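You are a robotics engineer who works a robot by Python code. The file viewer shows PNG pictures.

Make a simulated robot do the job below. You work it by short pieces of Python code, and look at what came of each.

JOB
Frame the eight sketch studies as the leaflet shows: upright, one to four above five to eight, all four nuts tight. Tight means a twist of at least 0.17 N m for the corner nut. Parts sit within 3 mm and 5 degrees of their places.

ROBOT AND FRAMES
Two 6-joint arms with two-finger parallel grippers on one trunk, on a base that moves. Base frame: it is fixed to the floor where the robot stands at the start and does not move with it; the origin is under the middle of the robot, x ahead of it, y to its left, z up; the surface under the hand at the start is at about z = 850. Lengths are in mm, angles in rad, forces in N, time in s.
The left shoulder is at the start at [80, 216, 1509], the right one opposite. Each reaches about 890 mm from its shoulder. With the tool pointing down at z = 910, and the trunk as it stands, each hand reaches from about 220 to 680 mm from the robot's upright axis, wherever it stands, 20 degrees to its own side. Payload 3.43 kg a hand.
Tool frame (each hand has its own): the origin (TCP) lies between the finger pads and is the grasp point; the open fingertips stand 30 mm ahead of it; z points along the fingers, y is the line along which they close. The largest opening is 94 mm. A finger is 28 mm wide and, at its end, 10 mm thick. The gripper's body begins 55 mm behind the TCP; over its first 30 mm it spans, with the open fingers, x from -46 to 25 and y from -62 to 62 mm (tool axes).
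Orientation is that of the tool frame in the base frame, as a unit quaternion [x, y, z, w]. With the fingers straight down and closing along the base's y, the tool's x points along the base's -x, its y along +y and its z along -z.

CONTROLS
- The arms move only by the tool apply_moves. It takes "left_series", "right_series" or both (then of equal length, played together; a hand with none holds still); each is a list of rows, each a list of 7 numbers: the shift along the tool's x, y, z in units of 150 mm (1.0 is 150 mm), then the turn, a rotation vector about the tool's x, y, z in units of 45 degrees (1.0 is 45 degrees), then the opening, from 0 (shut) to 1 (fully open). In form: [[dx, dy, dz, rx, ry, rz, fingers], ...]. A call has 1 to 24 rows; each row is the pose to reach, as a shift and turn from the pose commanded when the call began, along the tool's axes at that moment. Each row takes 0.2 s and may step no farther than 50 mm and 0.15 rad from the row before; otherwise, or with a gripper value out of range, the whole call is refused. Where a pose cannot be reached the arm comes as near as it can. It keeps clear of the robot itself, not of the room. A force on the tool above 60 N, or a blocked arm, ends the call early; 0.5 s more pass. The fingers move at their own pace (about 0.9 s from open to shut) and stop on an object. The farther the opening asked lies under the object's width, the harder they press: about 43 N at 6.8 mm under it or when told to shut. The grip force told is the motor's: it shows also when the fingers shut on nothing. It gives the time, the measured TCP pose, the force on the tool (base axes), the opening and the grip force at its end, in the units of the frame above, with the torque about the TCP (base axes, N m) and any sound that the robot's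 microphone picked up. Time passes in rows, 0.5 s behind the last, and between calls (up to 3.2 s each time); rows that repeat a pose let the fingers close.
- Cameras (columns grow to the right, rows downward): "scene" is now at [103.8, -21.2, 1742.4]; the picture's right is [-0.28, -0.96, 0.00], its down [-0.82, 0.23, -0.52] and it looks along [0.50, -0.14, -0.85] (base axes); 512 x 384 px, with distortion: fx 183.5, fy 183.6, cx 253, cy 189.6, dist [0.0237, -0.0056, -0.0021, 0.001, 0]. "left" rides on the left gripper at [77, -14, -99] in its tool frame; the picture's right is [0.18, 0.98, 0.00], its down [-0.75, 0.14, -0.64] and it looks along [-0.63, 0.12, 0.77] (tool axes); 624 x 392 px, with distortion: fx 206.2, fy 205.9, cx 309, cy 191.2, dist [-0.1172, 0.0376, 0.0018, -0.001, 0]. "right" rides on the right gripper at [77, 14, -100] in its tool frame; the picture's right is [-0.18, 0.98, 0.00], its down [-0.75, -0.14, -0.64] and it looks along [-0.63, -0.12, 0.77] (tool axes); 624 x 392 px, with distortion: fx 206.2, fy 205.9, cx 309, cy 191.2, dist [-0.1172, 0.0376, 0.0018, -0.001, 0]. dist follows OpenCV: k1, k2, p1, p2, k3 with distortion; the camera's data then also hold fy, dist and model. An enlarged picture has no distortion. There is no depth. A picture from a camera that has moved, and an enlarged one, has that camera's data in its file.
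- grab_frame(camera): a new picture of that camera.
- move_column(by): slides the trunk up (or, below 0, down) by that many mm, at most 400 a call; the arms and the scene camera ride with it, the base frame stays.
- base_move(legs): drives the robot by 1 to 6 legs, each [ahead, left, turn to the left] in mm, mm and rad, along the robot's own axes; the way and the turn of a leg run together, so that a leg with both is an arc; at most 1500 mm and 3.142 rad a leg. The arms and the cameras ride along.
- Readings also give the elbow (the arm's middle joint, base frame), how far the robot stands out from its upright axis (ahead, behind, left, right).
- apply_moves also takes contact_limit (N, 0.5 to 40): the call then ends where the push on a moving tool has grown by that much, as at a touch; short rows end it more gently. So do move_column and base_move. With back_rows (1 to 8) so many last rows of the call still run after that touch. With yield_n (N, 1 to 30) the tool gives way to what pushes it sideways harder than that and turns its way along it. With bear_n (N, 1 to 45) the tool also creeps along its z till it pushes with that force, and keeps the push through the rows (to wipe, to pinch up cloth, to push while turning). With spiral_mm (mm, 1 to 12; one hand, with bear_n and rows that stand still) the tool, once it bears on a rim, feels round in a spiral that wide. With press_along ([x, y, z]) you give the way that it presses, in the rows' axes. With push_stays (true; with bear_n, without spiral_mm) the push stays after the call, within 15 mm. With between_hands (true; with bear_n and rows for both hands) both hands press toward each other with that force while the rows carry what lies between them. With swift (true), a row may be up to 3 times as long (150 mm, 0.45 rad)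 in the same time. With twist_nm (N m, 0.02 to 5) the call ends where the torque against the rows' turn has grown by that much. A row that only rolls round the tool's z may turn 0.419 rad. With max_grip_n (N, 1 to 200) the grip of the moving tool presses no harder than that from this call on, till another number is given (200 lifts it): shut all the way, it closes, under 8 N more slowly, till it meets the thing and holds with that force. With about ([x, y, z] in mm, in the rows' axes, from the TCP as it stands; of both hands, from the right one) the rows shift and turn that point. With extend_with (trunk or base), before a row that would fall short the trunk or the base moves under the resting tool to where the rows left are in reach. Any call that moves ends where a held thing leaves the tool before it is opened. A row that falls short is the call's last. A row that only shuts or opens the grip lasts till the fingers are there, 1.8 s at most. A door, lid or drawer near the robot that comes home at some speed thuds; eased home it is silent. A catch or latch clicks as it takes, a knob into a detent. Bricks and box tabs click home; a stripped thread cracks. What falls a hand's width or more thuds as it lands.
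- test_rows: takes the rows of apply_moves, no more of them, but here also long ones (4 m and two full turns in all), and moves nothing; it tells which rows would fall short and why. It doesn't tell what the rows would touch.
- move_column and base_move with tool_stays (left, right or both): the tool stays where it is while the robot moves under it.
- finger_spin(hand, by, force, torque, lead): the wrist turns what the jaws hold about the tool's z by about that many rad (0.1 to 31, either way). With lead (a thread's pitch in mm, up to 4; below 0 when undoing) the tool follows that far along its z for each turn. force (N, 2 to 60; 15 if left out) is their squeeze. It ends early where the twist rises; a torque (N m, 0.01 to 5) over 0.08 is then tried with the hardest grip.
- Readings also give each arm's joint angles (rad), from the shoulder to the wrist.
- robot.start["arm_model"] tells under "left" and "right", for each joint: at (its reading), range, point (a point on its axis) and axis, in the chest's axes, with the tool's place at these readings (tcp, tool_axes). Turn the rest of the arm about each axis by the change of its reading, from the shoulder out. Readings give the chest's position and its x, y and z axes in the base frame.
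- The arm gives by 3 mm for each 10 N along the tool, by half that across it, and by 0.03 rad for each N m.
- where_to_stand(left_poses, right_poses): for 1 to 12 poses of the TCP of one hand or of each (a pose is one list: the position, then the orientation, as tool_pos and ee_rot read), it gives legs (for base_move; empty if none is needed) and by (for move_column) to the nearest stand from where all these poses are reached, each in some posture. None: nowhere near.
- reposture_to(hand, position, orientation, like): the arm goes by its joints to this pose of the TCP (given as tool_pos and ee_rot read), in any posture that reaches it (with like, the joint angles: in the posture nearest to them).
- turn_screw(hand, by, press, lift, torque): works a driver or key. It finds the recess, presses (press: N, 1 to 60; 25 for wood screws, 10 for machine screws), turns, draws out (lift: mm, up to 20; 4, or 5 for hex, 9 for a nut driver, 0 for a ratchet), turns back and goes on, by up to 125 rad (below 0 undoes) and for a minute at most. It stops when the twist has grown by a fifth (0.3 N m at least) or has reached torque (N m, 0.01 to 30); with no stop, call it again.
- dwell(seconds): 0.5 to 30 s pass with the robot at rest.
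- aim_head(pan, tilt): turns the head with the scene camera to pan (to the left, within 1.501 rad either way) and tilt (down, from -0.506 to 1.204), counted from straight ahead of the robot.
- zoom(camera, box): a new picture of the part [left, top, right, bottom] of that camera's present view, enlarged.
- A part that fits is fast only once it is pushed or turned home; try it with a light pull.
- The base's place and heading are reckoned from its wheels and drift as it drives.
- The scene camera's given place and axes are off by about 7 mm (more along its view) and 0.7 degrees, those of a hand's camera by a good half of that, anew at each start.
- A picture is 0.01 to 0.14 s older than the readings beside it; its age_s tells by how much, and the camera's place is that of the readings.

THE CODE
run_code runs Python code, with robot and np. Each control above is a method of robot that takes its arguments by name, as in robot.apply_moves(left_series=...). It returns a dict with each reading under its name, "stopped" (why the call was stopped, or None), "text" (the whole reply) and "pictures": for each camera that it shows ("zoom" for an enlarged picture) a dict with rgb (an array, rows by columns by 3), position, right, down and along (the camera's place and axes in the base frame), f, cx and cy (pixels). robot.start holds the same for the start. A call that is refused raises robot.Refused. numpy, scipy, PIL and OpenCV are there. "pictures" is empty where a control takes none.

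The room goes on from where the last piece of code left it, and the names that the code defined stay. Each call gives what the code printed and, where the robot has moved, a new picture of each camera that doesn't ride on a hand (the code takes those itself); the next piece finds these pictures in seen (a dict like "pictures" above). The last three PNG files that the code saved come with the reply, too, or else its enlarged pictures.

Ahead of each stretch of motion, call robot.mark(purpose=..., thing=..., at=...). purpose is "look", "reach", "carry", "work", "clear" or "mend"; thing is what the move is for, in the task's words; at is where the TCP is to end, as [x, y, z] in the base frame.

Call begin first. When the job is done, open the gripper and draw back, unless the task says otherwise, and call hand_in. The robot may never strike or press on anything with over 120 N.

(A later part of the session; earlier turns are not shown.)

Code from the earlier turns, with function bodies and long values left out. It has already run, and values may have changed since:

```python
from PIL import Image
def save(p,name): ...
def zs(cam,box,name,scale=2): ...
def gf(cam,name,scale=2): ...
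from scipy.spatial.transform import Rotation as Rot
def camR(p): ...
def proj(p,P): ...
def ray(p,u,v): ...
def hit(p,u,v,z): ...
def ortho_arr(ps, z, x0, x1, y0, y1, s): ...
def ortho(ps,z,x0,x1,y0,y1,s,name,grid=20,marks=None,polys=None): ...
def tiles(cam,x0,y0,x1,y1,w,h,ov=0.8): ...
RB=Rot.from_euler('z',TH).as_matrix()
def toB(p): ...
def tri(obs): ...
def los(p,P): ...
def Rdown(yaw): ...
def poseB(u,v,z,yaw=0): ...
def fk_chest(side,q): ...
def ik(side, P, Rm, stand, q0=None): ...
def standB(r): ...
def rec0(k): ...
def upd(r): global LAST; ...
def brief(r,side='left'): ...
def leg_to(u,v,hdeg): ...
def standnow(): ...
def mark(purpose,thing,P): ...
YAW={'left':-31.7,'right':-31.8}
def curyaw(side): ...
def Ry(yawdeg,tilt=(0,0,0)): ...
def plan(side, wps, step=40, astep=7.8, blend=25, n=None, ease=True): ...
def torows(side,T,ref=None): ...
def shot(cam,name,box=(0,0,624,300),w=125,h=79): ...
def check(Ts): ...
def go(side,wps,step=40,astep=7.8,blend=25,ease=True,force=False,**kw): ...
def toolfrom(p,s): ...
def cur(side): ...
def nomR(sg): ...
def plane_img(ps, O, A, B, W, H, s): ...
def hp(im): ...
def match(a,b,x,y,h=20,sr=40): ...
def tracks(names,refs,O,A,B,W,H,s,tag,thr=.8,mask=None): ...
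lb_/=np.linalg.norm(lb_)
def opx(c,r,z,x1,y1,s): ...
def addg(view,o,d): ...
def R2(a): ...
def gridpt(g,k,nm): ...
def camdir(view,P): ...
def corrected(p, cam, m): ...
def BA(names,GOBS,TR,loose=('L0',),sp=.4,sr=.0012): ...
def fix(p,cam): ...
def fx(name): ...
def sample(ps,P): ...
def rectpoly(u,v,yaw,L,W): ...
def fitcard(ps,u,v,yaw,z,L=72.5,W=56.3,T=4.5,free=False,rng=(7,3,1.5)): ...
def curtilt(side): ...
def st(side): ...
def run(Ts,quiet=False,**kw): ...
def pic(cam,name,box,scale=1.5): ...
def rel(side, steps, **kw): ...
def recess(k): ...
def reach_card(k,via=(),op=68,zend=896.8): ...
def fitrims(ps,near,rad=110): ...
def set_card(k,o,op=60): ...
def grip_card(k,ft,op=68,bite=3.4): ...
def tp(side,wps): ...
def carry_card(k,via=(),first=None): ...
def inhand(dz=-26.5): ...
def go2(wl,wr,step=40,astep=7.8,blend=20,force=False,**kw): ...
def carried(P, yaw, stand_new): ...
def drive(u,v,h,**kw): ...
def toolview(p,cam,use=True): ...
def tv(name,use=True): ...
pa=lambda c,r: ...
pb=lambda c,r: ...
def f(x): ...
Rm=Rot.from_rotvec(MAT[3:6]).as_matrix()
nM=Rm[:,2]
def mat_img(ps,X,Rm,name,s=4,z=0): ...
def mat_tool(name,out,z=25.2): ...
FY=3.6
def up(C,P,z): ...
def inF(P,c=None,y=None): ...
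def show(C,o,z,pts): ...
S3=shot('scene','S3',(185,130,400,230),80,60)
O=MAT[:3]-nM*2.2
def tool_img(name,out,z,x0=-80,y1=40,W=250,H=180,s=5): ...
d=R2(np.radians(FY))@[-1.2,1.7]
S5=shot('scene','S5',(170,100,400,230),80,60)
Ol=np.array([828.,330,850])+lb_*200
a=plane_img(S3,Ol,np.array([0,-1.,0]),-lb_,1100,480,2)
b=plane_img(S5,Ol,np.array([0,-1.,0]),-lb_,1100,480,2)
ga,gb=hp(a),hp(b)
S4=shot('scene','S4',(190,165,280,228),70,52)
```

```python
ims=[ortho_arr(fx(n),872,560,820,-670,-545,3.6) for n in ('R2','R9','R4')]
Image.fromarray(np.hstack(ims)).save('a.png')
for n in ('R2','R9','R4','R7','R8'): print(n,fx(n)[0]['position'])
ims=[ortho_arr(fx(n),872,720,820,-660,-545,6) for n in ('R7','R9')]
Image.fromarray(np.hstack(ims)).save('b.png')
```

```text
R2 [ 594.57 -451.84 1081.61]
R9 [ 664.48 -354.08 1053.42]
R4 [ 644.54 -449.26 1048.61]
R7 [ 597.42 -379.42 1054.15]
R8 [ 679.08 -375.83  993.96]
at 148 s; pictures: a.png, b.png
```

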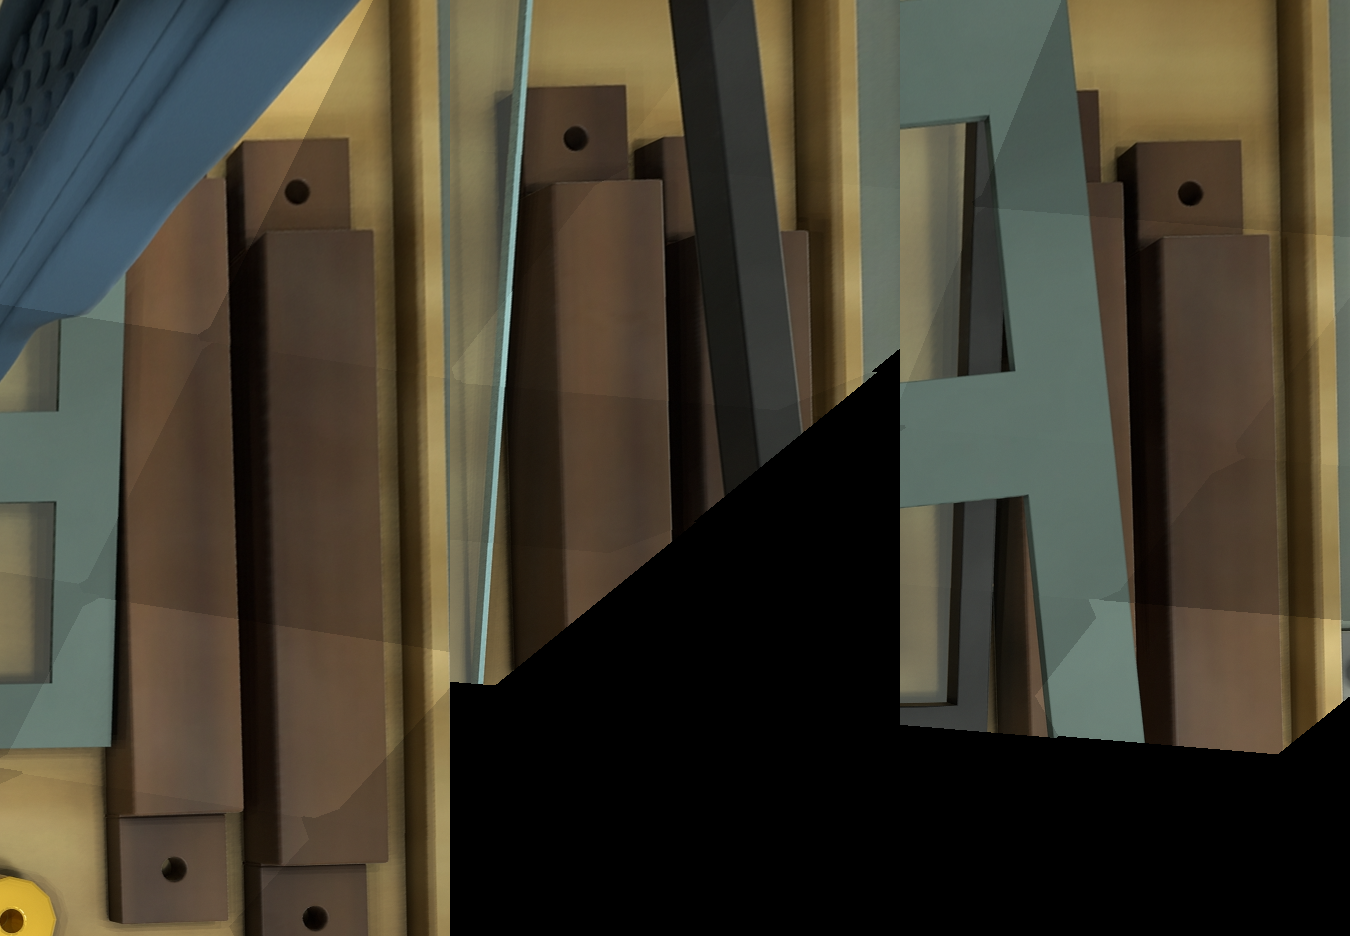

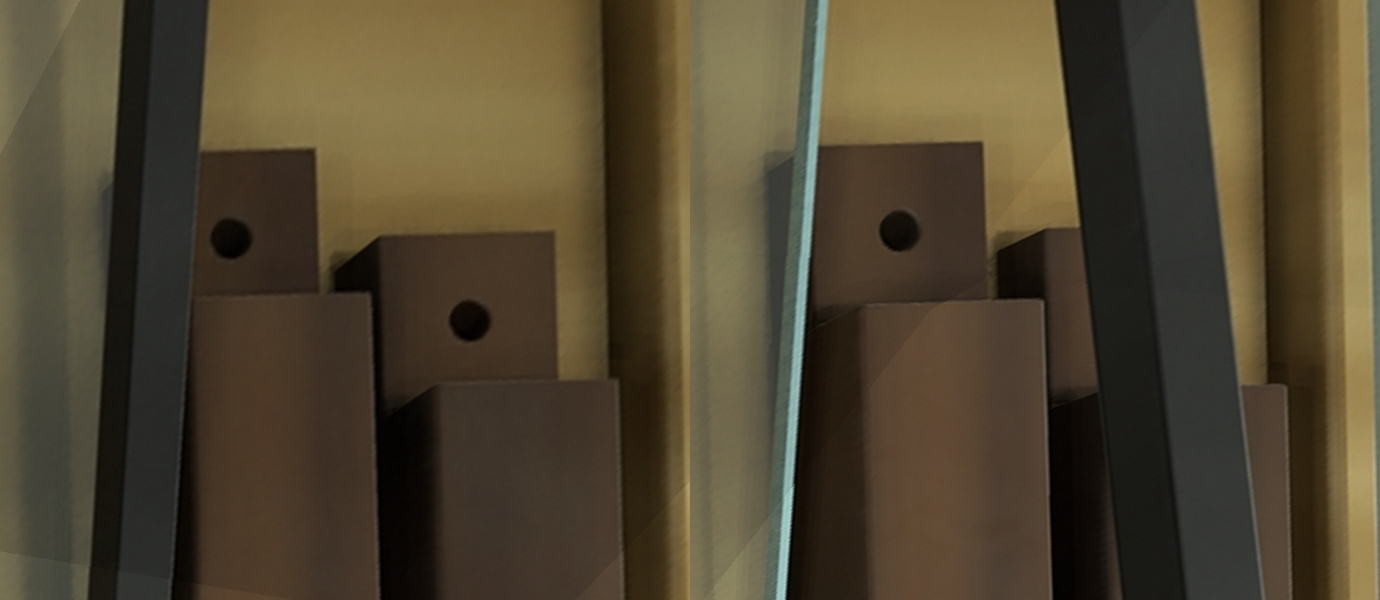

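```python
ALPHA=8.; GAP=56.; BITE=2.6
def handpose(Pc,Rp,s,clear=0.,lift=0.):
    R=Rp@Rot.from_euler('x',-s*ALPHA,degrees=True).as_matrix()@np.diag([-1.,1,-1])
    c=Pc+Rp@np.array([0,s*(94.2+clear),-1+lift])
    return c-R@np.array([0,s*GAP/2,30-BITE]),R
def wp(P,R,op,near):
    # split R into a yaw and a level tilt
    z=-R[:,2]; ax=np.cross([0,0,1.],z); n=np.linalg.norm(ax); tv_=ax/n*np.arcsin(n) if n>1e-9 else np.zeros(3)
    R0=Rot.from_rotvec(-tv_).as_matrix()@R; y=np.degrees(np.arctan2(R0[1,1],R0[0,1]))-90
    return (*P,near+(y-near+180)%360-180,op,tuple(np.degrees(tv_)))
def Rz(d): return Rot.from_euler('z',d,degrees=True).as_matrix()
def restand(P,R,a,b):
    # pose held rigidly while the robot goes from stand a to stand b (u,v,deg)
    M=Rz(b[2]-a[2]); return M@(P-[a[0],a[1],0])+[b[0],b[1],0],M@R
def standdeg(): s=standnow(); return (s[0],s[1],np.degrees(s[2]))
def leafgap(pts):
    pts=np.atleast_2d(pts); n=np.array([-lb_[2],0,lb_[0]]); d=(pts-[826,0,850])@n; t=(pts-[826,0,850])@lb_
    ov=np.maximum(np.maximum(-128-pts[:,1],pts[:,1]-298),0); ot=np.maximum(t-305,0)
    return np.sqrt(np.maximum(d,0)**2+ov**2+ot**2).min()
HP=np.array([(x,y,z) for z,xs,ys in ((30,(-14,14),(-45,45)),(-55,(-46,25),(-62,62)),(-110,(-50,105),(-62,62)),(-205,(-55,55),(-55,55))) for x in xs for y in ys],float)
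def rim(L,W): 
    t=np.linspace(-.5,.5,9); return np.array([(a*L,b*W,0) for a in t for b in (-.5,.5)]+[(b*L,a*W,0) for a in t for b in (-.5,.5)])
PC0=O+Rm@[0.7,9.7,-6]; print(PC0)
SC=(190,-330,-5); SD=(190,-240,42); RF=Rz(93.6); PF=np.array([659.7,73.3,877])
def iktest(tag,Pc,Rp,S,**k):
    o=[]
    for s,nm in ((1,'left'),(-1,'right')):
        P,R=handpose(Pc,Rp,s,**k); q,e,el=ik(nm,P,R,(S[0],S[1],np.radians(S[2]),1430)); o+=[nm,round(e,1),q[[0,1,3,4,5,6]]]
    print(tag,*o)
iktest('pick',PC0,Rm,SC); iktest('above',PC0,Rm,SC,lift=60,clear=5); iktest('place',PF,RF,SD)
PM=np.array([630,35,940.]); iktest('carryD',PM,RF,SD)
PMc,RMc=restand(PM,RF,SD,SC); print(PMc); iktest('carryC',PMc,RMc,SC)
for t in np.linspace(0,1,9):
    S=np.array(SC)*(1-t)+np.array(SD)*t; Pc,Rp=restand(PM,RF,SD,S); Ph,Rh=handpose(Pc,Rp,-1)
    print(Pc.round(0),'pane %.0f hand %.0f'%(leafgap(Pc+rim(308,188)@Rp.T),leafgap(Ph+HP@Rh.T)),end=' | ')
Ph,Rh=handpose(PF,RF,-1); print('\nplace',leafgap(Ph+HP@Rh.T))
```

```text
[ 766.11 -472.6   871.49]
pick left 0.0 [-0.42  0.49  1.12  0.07 -1.47  0.52] right 0.0 [-0.04  0.41  1.25  0.15 -1.58 -0.06]
above left 0.0 [-0.42  0.47  1.34  0.08 -1.67  0.53] right 0.0 [-0.03  0.41  1.44  0.15 -1.77 -0.04]
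place left 0.0 [-0.53  0.31  1.42  0.02 -1.59  1.43] right 0.0 [-0.13  0.64  0.89  0.1  -1.62 -0.77]
carryD left 0.0 [-0.6   0.24  1.72  0.01 -1.82  1.51] right 0.0 [-0.13  0.47  1.37  0.11 -1.94 -0.74]
[ 691.2  -464.25  940.  ]
carryC left 0.0 [-0.6   0.24  1.72  0.01 -1.82  1.51] right 0.0 [-0.13  0.47  1.37  0.11 -1.94 -0.74]
[ 691. -464.  940.] pane 207 hand 362 | [ 702. -401.  940.] pane 162 hand 301 | [ 708. -337.  940.] pane 112 hand 246 | [ 708. -272.  940.] pane 53 hand 179 | [ 703. -208.  940.] pane 37 hand 114 | [ 693. -145.  940.] pane 56 hand 74 | [677. -83. 940.] pane 80 hand 79 | [656. -23. 940.] pane 109 hand 97 | [630.  35. 940.] pane 128 hand 118 | 
place 57.00857809722241
at 148 s; pictures: none, as the robot has not moved
```

```python
def sweep(side,T,extra=None):
    g=1e9
    for k in T:
        R=Ry(k[3],k[5:8]); g=min(g,leafgap(k[:3]+HP@R.T))
        if extra is not None: g=min(g,leafgap(k[:3]+extra@R.T))
    return g
def go(side,wps,step=40,astep=7.8,blend=25,ease=True,force=False,load=None,**kw):
    Ts={side:plan(side,wps,step,astep,blend,ease=ease)}
    t=check(Ts); g=sweep(side,Ts[side],load)
    if (t!='every row is in reach' or g<20) and not force: raise RuntimeError(t+' leaflet gap %.0f'%g)
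    return run(Ts,**kw)
def go2(wl,wr,step=40,astep=7.8,blend=20,force=False,**kw):
    n=max(len(plan('left',wl,step,astep,blend)),len(plan('right',wr,step,astep,blend)))
    Ts={'left':plan('left',wl,step,astep,blend,n=n),'right':plan('right',wr,step,astep,blend,n=n)}
    t=check(Ts); g=min(sweep(s_,Ts[s_]) for s_ in Ts)
    if (t!='every row is in reach' or g<20) and not force: raise RuntimeError(t+' leaflet gap %.0f'%g)
    return run(Ts,**kw)
def drive(u,v,h,n=1,**kw):
    a=np.array(standdeg()); b=np.array([u,v,h],float); legs=[]
    for i in range(n):
        p=a+(b-a)*i/n; q=a+(b-a)*(i+1)/n; t=np.radians(q[2]-p[2]); d=R2(-np.radians(p[2]))@(q[:2]-p[:2])
        if abs(t)>1e-4: d=np.linalg.solve(np.array([[np.sin(t),-(1-np.cos(t))],[1-np.cos(t),np.sin(t)]])/t,d)
        legs.append([float(d[0]),float(d[1]),float(t)])
    r=upd(robot.base_move(legs=legs,**kw)); dh=standdeg()[2]-a[2]
    for s_ in YAW:
        if kw.get('tool_stays') not in (s_,'both'): YAW[s_]+=dh
        YAW[s_]=curyaw(s_)
    extra=[l for l in r['text'].split('\n') if not any(l.startswith(x) for x in ('time','left_','right_','trunk','robot x','stands','chest','head','left joints allow','right joints allow'))]
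    print('t=%.1f'%r['time'],'stand %.1f %.1f %.1f'%standdeg(),r['stopped'],extra); st('left'); st('right'); return r
S_=standdeg()
wl=wp(*restand(*handpose(PC0,Rm,1,clear=8,lift=62),SC,S_),GAP,20); wr=wp(*restand(*handpose(PC0,Rm,-1,clear=4,lift=62),SC,S_),GAP,20)
print(np.array(wl[:5]),np.array(wr[:5]))
P,R=cur('right')
mark('reach','pane',handpose(PC0,Rm,-1)[0])
go2([wl],[(P[0],P[1],928,93.3,16),(600,55,950,84,24),wr],blend=14,max_grip_n=200)
drive(*SC,n=2)
upd(robot.aim_head(pan=-0.15,tilt=1.1))
shot('right','R12',(0,0,624,300)); shot('left','L15',(0,0,624,300))
Op=PC0+nM*1
for n,o in (('L15','a.png'),('R12','b.png')):
    Image.fromarray(plane_img(fx(n),Op+Rm@[130,150,0],-Rm[:,1],-Rm[:,0],1200,1000,4)).save(o); print(n,Rm.T@(fx(n)[0]['position']-Op))
```

```text
[723.4  184.52 963.56  28.66  56.  ] [797.38  51.08 962.84  29.33  56.  ]
t=150.8 left [723.6 185.5 964.6] yaw 28.2 tilt [-4.6 -7.9] F [0.3 0.8 0.1] gap 56.3 grip 0.0 
t=150.8 right [798.9  51.9 962.8] yaw 29.6 tilt [ 9.6 -0.1] F [-1.1  0.2  0.4] gap 59.2 grip 0.1 
t=154.0 stand 189.5 -337.4 -5.4 None []
left at [ 755.65 -406.92  964.52] yaw -0.54 tilt [-7.78 -4.79  0.33]
right at [ 756.84 -557.36  963.89] yaw 0.82 tilt [ 8.44 -4.6  -0.35]
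L15 [-81.1   71.88 192.64]
R12 [-78.42 -79.77 190.02]
at 155 s; pictures: scene, a.png, b.png
```

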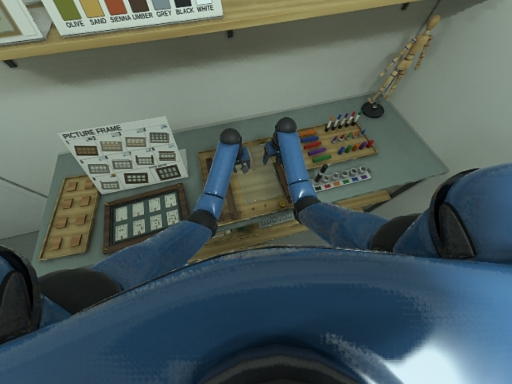

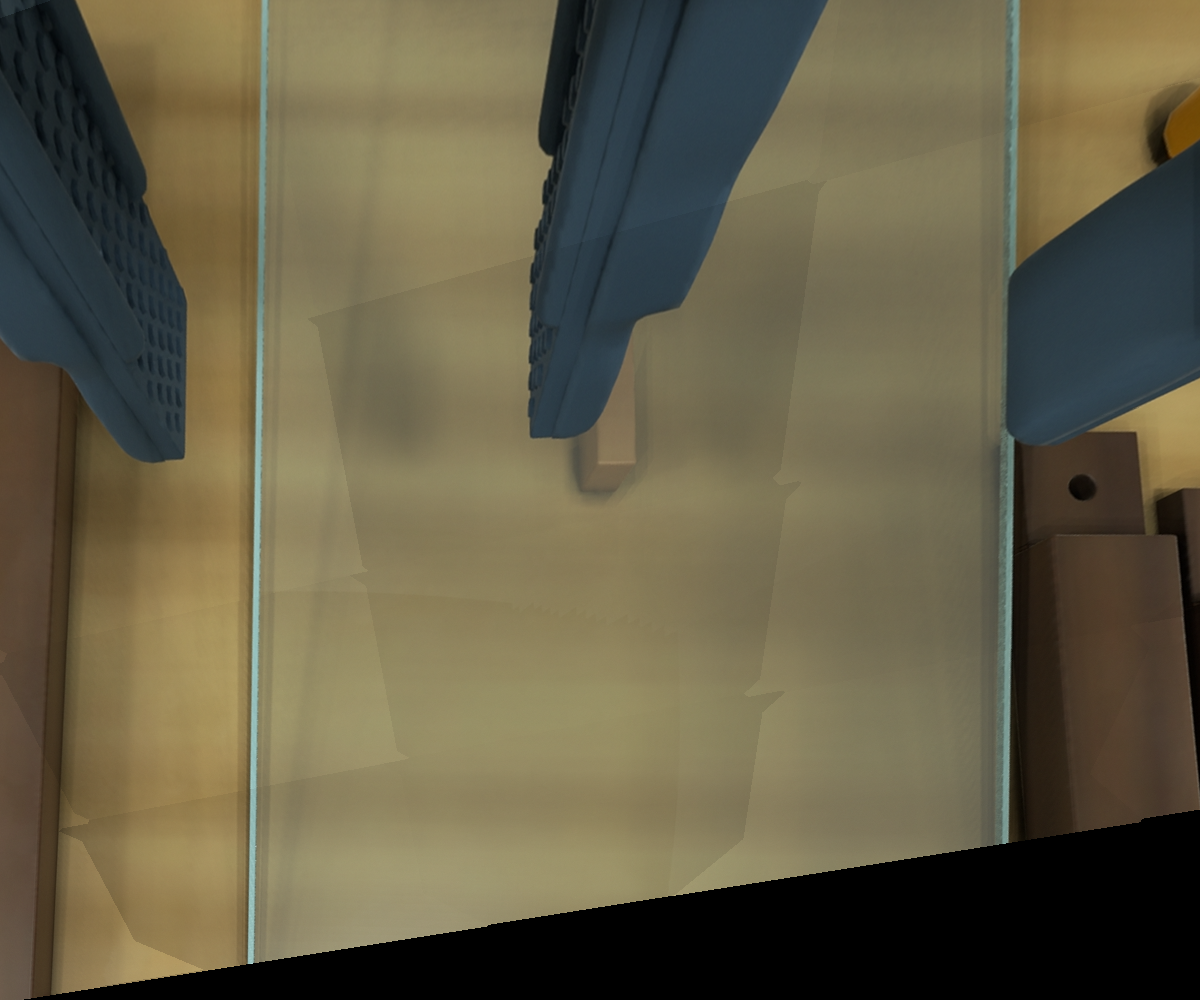

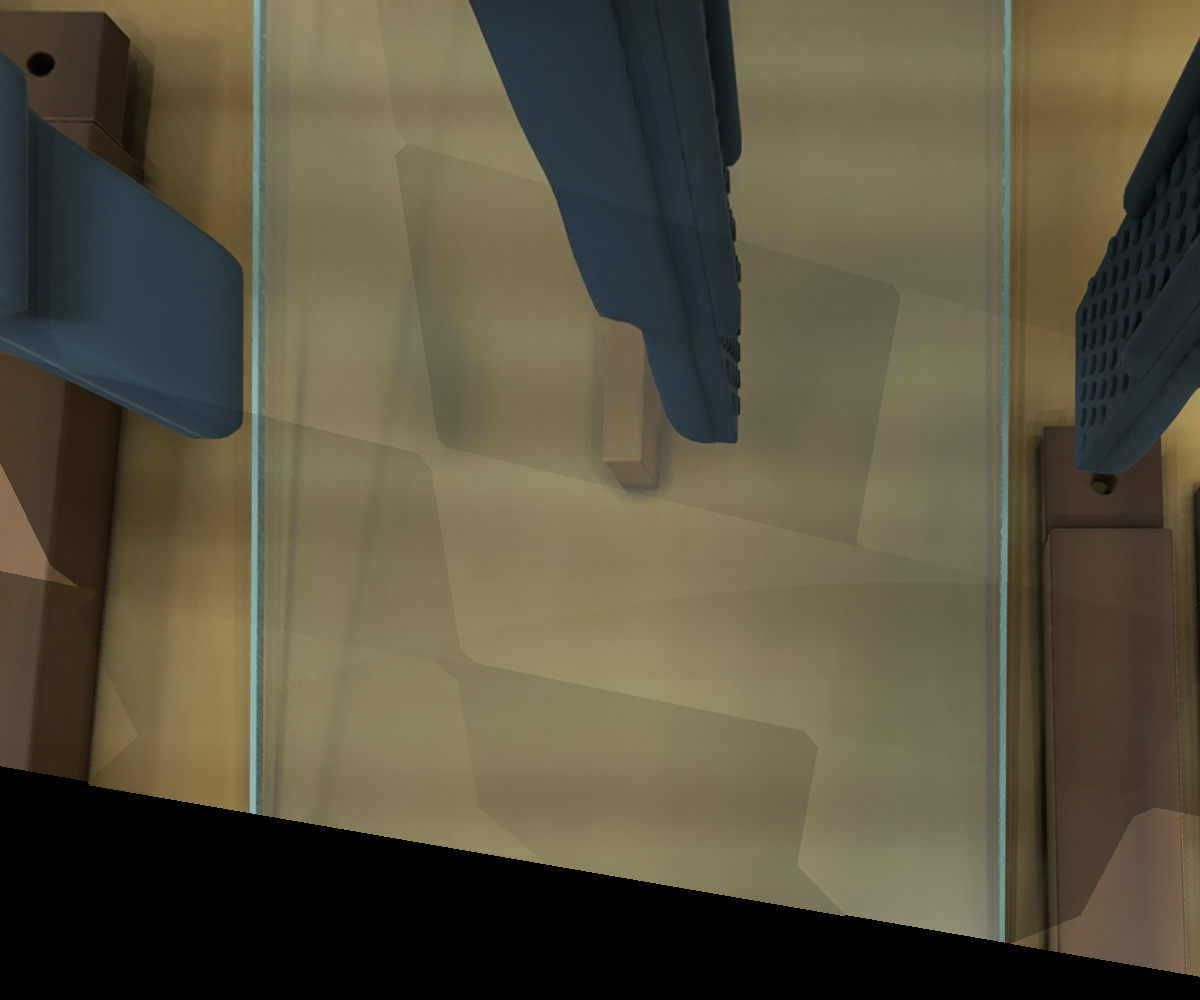

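```python
def edgepose(s,x,y,z,dyaw,**k):
    Rp=Rm@Rz(dyaw); E=Op+Rm@[x,y,z]; return handpose(E-Rp@[0,s*94.2,0],Rp,s,**k)
L1=wp(*edgepose(1,13.5,86.2,.2,-.85,clear=4,lift=14),GAP,0); L2=wp(*edgepose(1,13.5,86.2,.2,-.85,clear=4),GAP,0)
R1=wp(*edgepose(-1,13.5,-102.0,0,-.33,clear=3.5,lift=14),GAP,0); R2_=wp(*edgepose(-1,13.5,-102.0,0,-.33,clear=3.5),GAP,0)
print(np.array(L2[:4]),np.array(R2_[:4]))
mark('reach','pane',R2_[:3])
go2([L1,L2],[R1,R2_],step=14,blend=8)
shot('right','R13',(0,0,624,300)); shot('left','L16',(0,0,624,300))
Op=Op+nM*1.1
for n,o in (('L16','a.png'),('R13','b.png')):
    Image.fromarray(plane_img(fx(n),Op+Rm@[90,130,0],-Rm[:,1],-Rm[:,0],1400,800,5)).save(o); print(n,Rm.T@(fx(n)[0]['position']-Op))
for s,nm in ((1,'left'),(-1,'right')):
    P,R=cur(nm); print(nm,'tip edge',Rm.T@(P+R@[0,s*GAP/2,30]-Op),'inner',Rm.T@(P+R@[0,-s*GAP/2,30]-Op))
```

```text
[ 775.39 -406.28  904.04   -0.13] [ 778.58 -554.12  903.17    1.07]
t=157.4 left [ 777.  -407.8  903.1] yaw -0.6 tilt [-7.8 -4.7] F [ 0.3 -0.   0.1] gap 56.3 grip 0.0 
t=157.4 right [ 777.2 -553.9  903.2] yaw 1.4 tilt [ 8.5 -4.5] F [-0.4  0.3  0.7] gap 55.8 grip 0.0 
L16 [-64.19  67.22 128.02]
R13 [-64.04 -79.24 128.59]
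left tip edge [15.04 88.2  -5.61] inner [14.1  32.77  2.29]
right tip edge [  12.02 -104.83   -4.61] inner [ 12.41 -49.39   3.27]
at 157 s; pictures: scene, a.png, b.png
```

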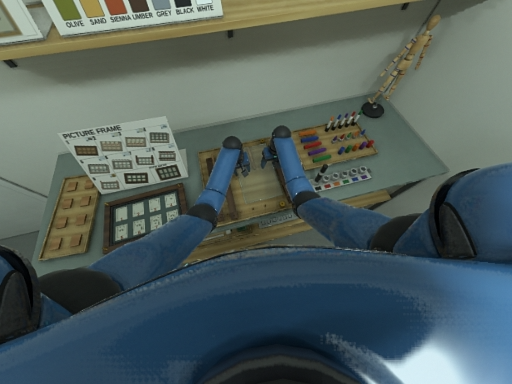

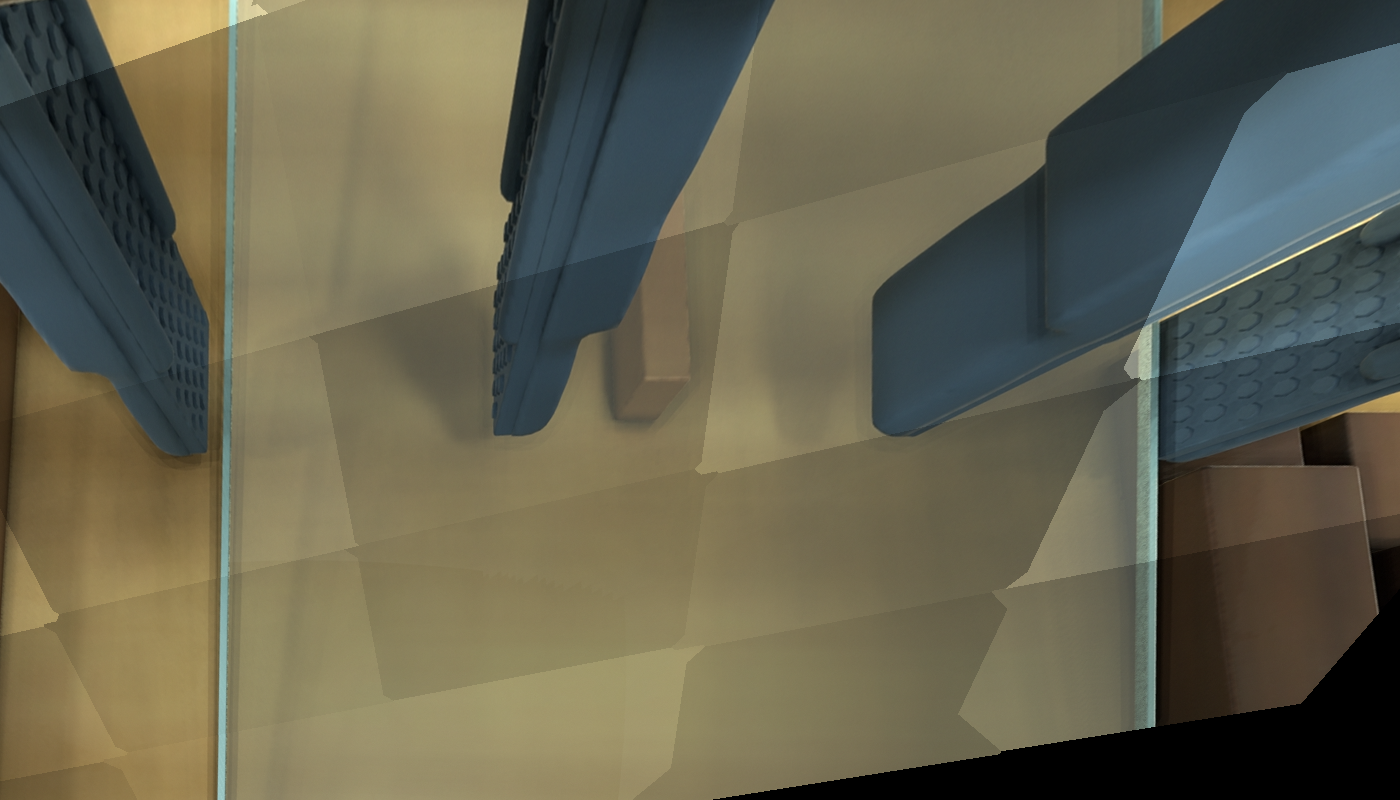

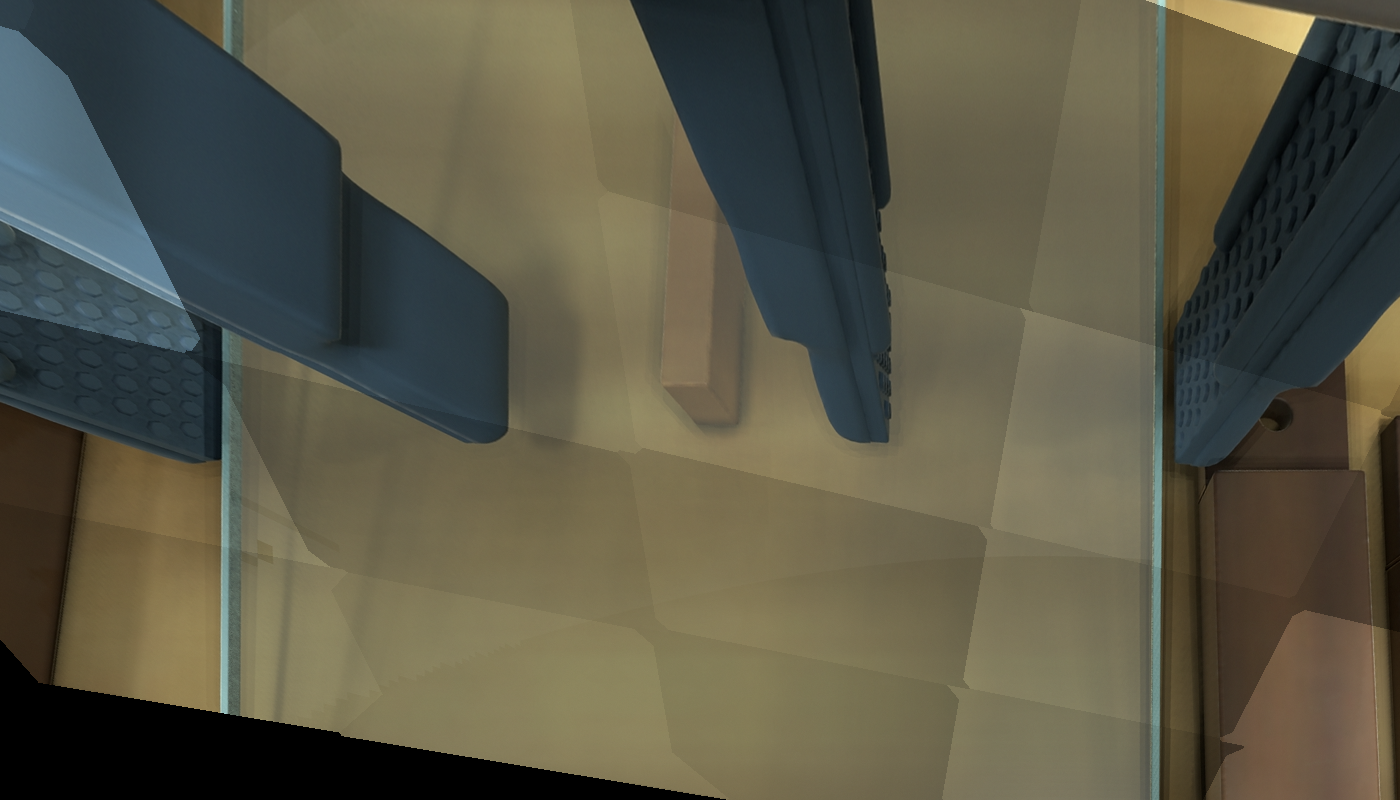

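```python
def rep2(r):
    extra=[l for l in r['text'].split('\n') if not any(l.startswith(x) for x in ('time','left_','right_','trunk','robot x','stands','chest','head','left joints allow','right joints allow'))]
    for s_ in ('left','right'):
        YAW[s_]=curyaw(s_)
        print('t=%.1f'%r['time'],s_,cur(s_)[0].round(1),'yaw %.1f'%YAW[s_],'F',(RB.T@np.array(r[s_+'_wrist_force'])).round(1),'T',(RB.T@np.array(r[s_+'_ft_torque'])).round(2),'gap',r[s_+'_finger_gap'])
    print(r['stopped'] or '',extra or '')
def rel2(dl,dr,op=GAP,**kw):
    a={}
    for s_,D in (('left',dl),('right',dr)):
        P,R=cur(s_); a[s_+'_series']=[[*map(float,R.T@np.array(d,float)/150),0,0,0,op/94] for d in D]
    r=upd(robot.apply_moves(**a,**kw)); rep2(r); return r
ey=(Rm@Rz(-.6))[:,1]
mark('reach','pane',cur('right')[0]+ey*5)
r=rel2([-ey*t for t in (1.8,3.4,4.5,5.4)],[ey*t for t in (1.8,3.2,4.3,5.2)])
```

```text
t=158.6 left [ 776.3 -411.3  900.7] yaw -0.6 F [-0.4  4.3 -0.5] T [0.12 0.   0.01] gap 57.0
t=158.6 right [ 777.4 -550.8  904.9] yaw 1.3 F [ 1.1 -5.4 -0.2] T [-0.12 -0.01 -0.08] gap 56.5
at 159 s; pictures: scene
```

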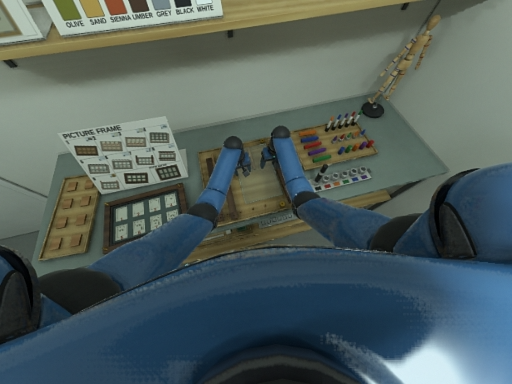

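```python
def midpoint():
    return (cur('left')[0]+cur('right')[0])/2
def rows2(steps,M=None):
    # steps: (shift, rotvec in degrees) of the middle point, bench axes, cumulative
    M=midpoint() if M is None else M; a={}
    for s_ in ('left','right'):
        P,R=cur(s_); a[s_+'_series']=[[*map(float,R.T@np.array(d,float)/150),*map(float,R.T@np.radians(w)/(np.pi/4)),GAP/94] for d,w in steps]
    a['about']=[float(x) for x in R.T@(M-P)]
    return a
def both(steps,M=None,bear=20,**kw):
    r=upd(robot.apply_moves(**rows2(steps,M),between_hands=True,bear_n=bear,**kw)); rep2(r); return r
r=both([((0,0,0),(0,0,0))]*4)
def pane_tool(tag=''):
    shot('right','Rp',(0,0,624,300)); shot('left','Lp',(0,0,624,300)); out=[]
    for s,n in ((1,'Lp'),(-1,'Rp')):
        Rt=Rot.from_euler('x',-s*ALPHA,degrees=True).as_matrix()@np.diag([-1.,1,-1])   # tool in pane axes
        c=np.array([0,s*GAP/2,30-BITE]); O_=c+Rt.T@np.array([80,-s*94.2+125,2.])
        out.append(plane_img(tv(n),O_,Rt.T@[0,-1.,0],Rt.T@[-1.,0,0],1250,750,5))
    Image.fromarray(out[0]).save('a%s.png'%tag); Image.fromarray(out[1]).save('b%s.png'%tag); return out
pt0=pane_tool()
```

```text
t=159.6 left [ 776.  -413.3  899.3] yaw -0.2 F [ 0.5 19.4  1.7] T [0.62 0.03 0.04] gap 58.4
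t=159.6 right [ 778.3 -548.4  904.1] yaw 1.0 F [  1.5 -19.8   0.4] T [-0.64  0.01 -0.05] gap 58.4
at 160 s; pictures: scene, a.png, b.png
```

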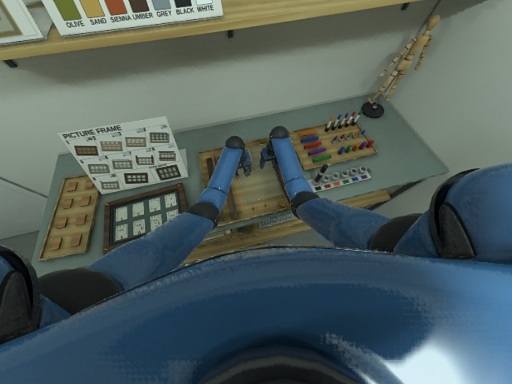

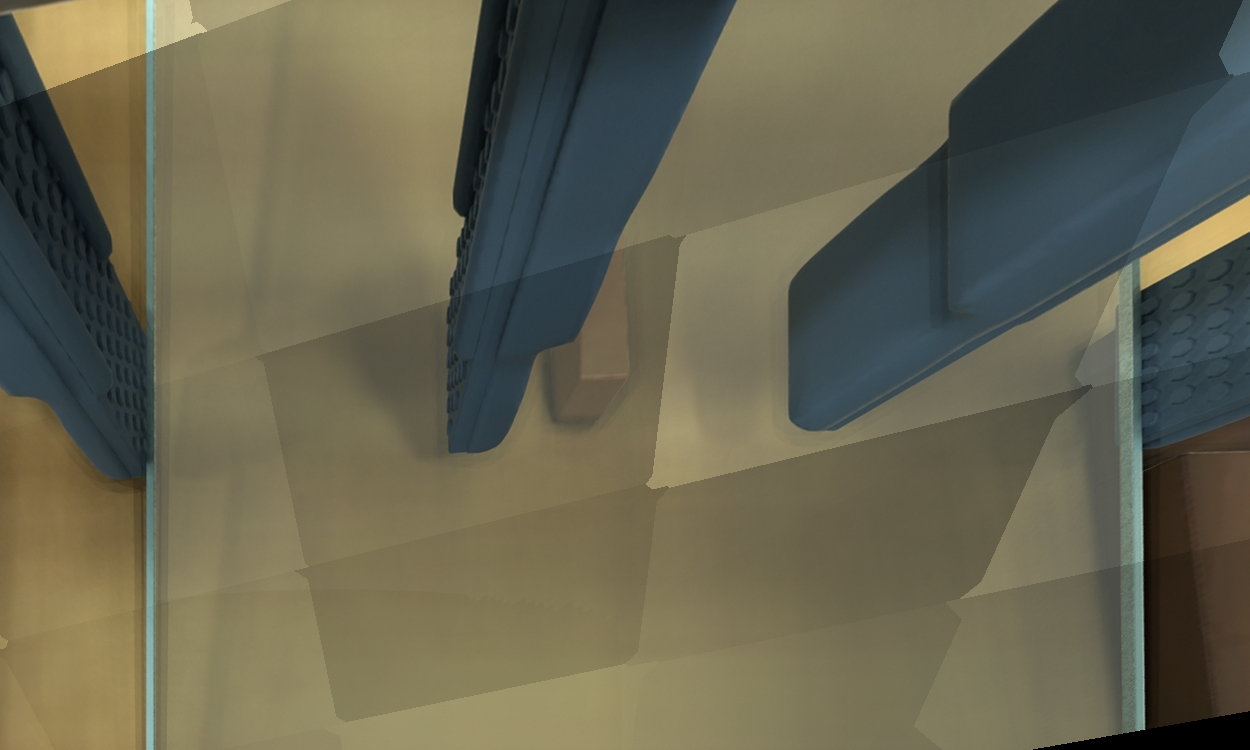

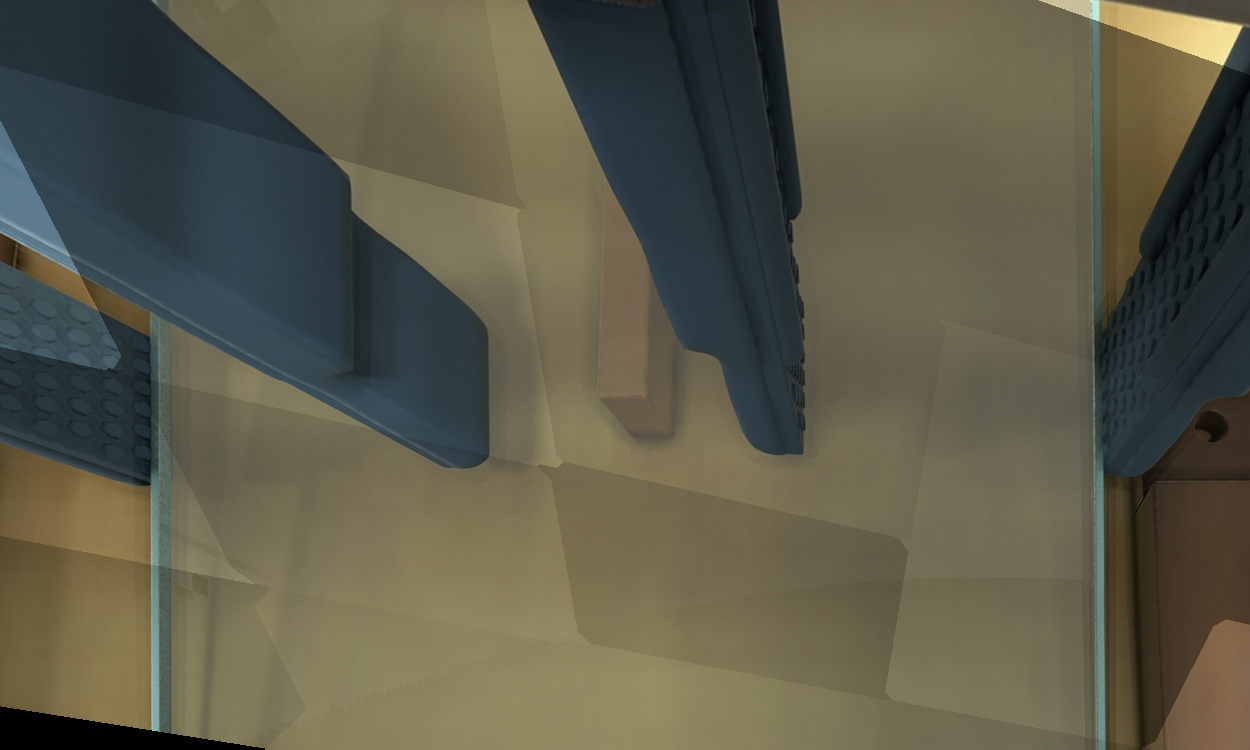

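```python
def crop(ps,X,w=30,n=560):
    C=ps[0]['position']; d=(X-C)/np.linalg.norm(X-C); a=np.cross(d,[0,0,1.]); a/=np.linalg.norm(a); b=np.cross(d,a); s=n/(2*w)
    im=plane_img(ps,X-a*w-b*w,a,b,n,n,s).astype(float); lo,hi=np.percentile(im,1),np.percentile(im,99)
    return np.clip((im-lo)/(hi-lo),0,1)**.8*255
def contacts(name):
    out=[]
    for s,nm,other in ((1,'left','Rp'),(-1,'right','Lp')):
        P,R=cur(nm); out.append(crop(fx(other),P+R@[0,s*GAP/2,27],22,640))
    Image.fromarray(np.hstack(out).astype(np.uint8)).save(name)
contacts('a.png')
for s,nm in ((1,'left'),(-1,'right')):
    P,R=cur(nm); print(nm,'tip edge',Rm.T@(P+R@[0,s*58.4/2,30]-Op),'inner',Rm.T@(P+R@[0,-s*58.4/2,30]-Op),curtilt(nm))
for n,o in (('Lp','b.png'),('Rp','c.png')):
    Image.fromarray(plane_img(fx(n),Op+Rm@[90,130,0],-Rm[:,1],-Rm[:,0],1400,800,5)).save(o); print(n,Rm.T@(fx(n)[0]['position']-Op))
```

```text
left tip edge [13.5  84.81 -8.75] inner [12.72 26.8  -2.06] [-6.23 -4.63  0.25]
right tip edge [  13.14 -101.35   -3.37] inner [ 13.81 -43.35   3.39] [ 7.03 -4.56 -0.28]
Lp [-65.52  58.78 124.5 ]
Rp [-62.73 -70.89 129.31]
at 160 s; pictures: a.png, b.png, c.png
```

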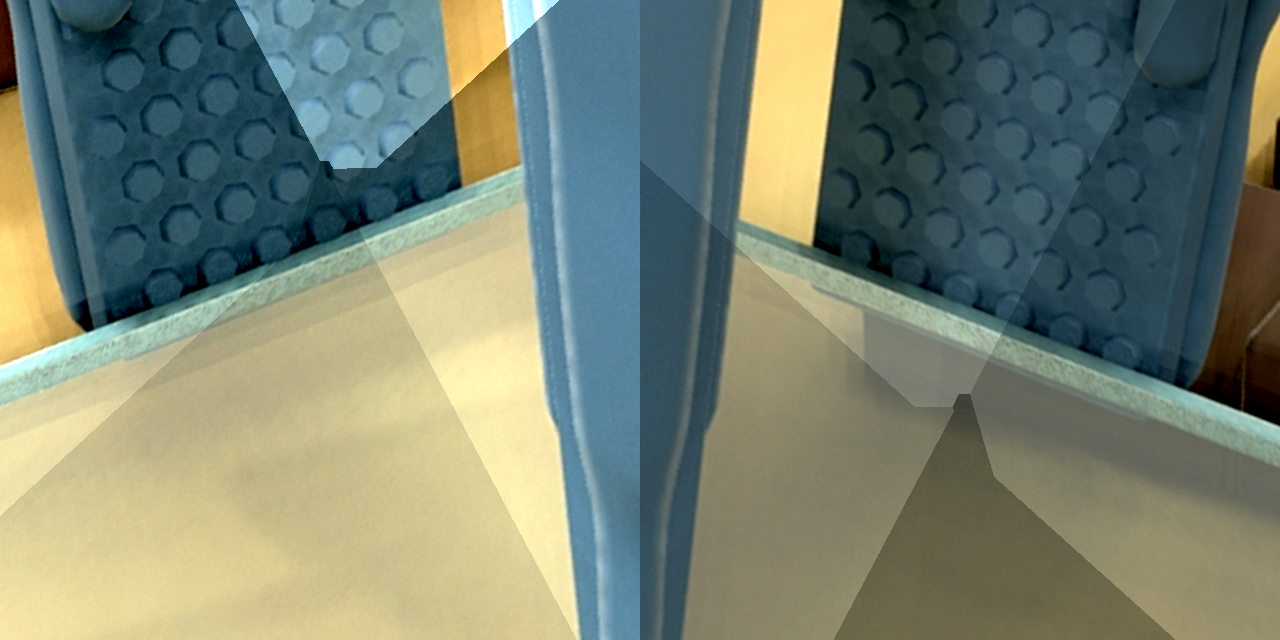

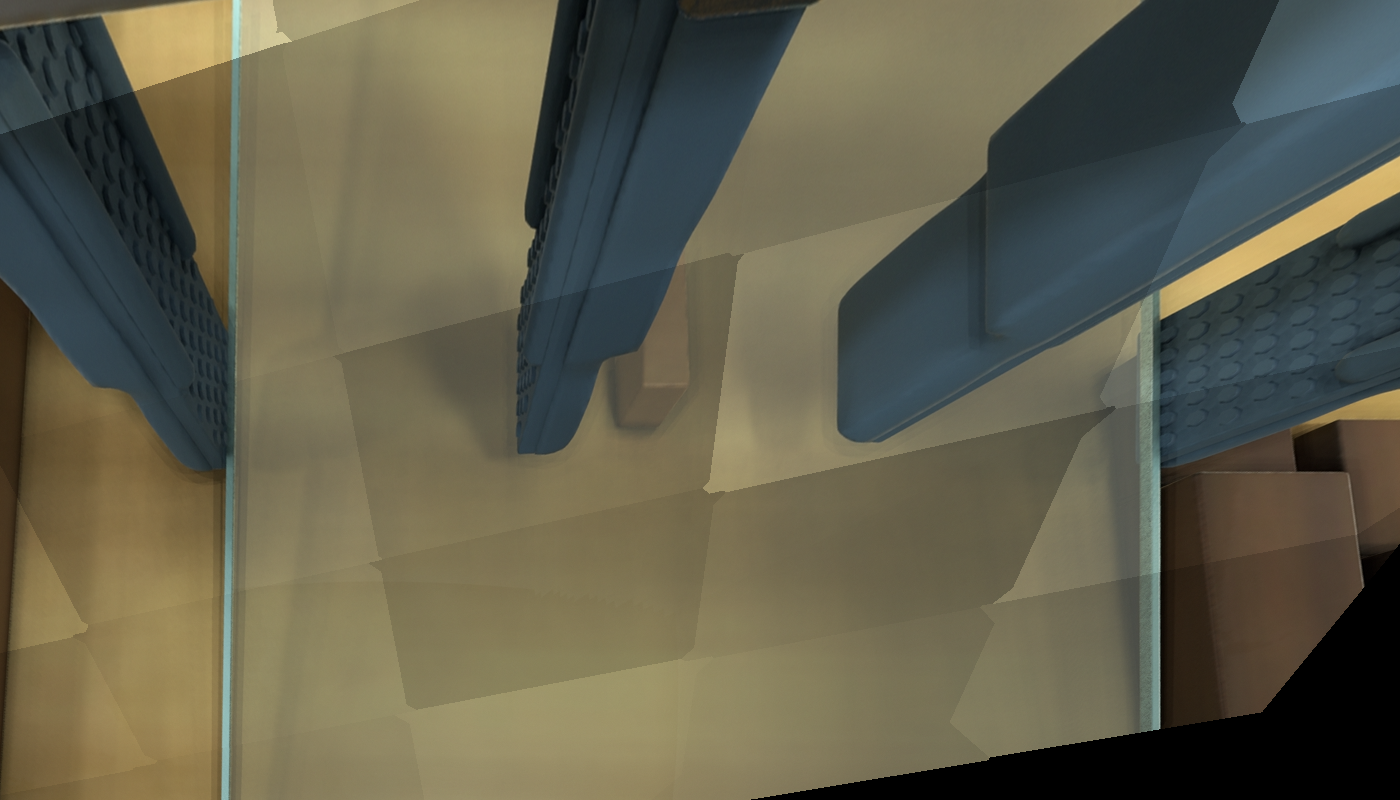

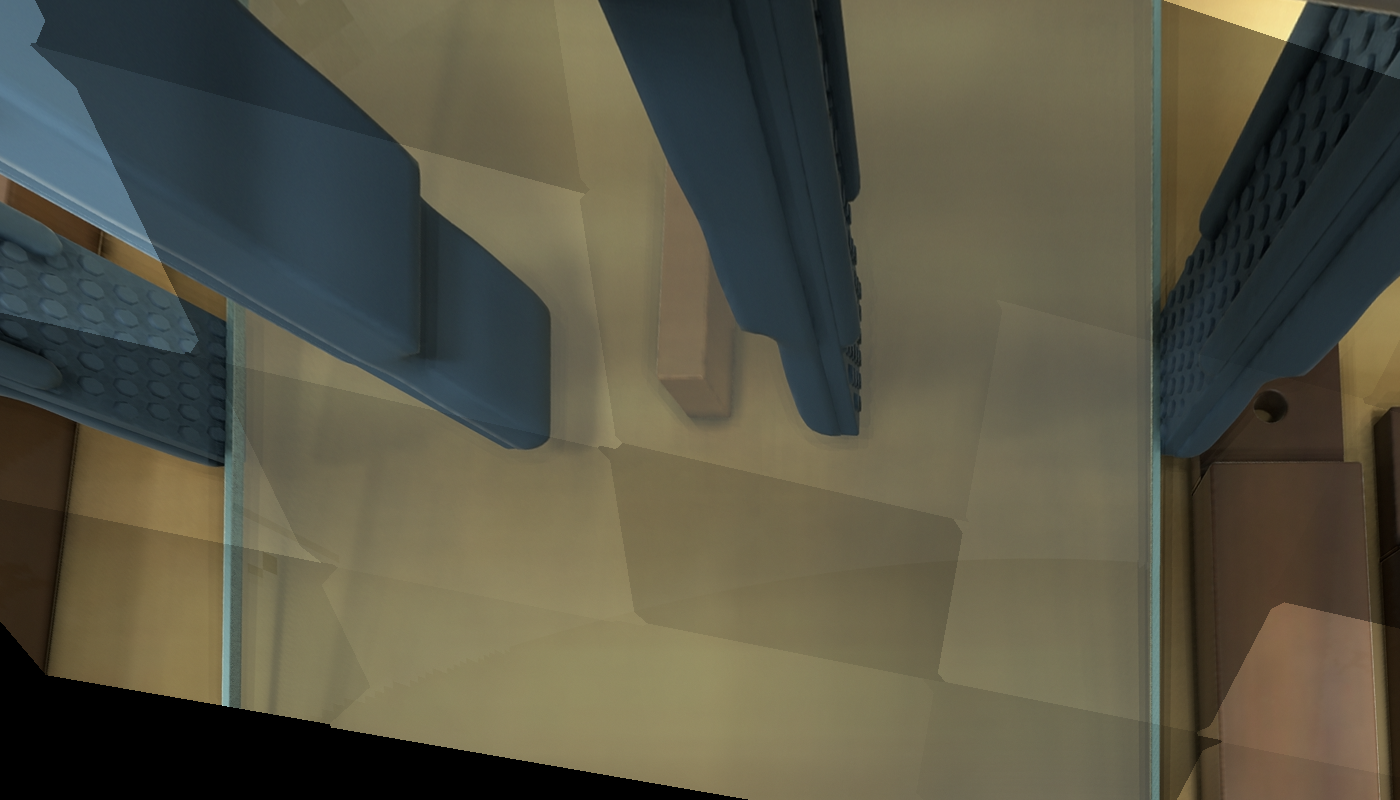

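```python
mark('carry','pane',[732,77,905])
r=both([(nM*t,(0,0,0)) for t in (1.5,4,7.5,11,14,15)])
pt1=pane_tool(); contacts('c.png')
```

```text
t=161.1 left [ 774.9 -413.1  913.5] yaw -0.2 F [-0.  20.1 -1. ] T [ 0.55 -0.02  0.  ] gap 58.5
t=161.1 right [ 776.6 -549.8  918.5] yaw 0.9 F [  0.6 -19.9  -0.3] T [-0.61 -0.02 -0.09] gap 58.5
at 161 s; pictures: scene, a.png, b.png, c.png
```

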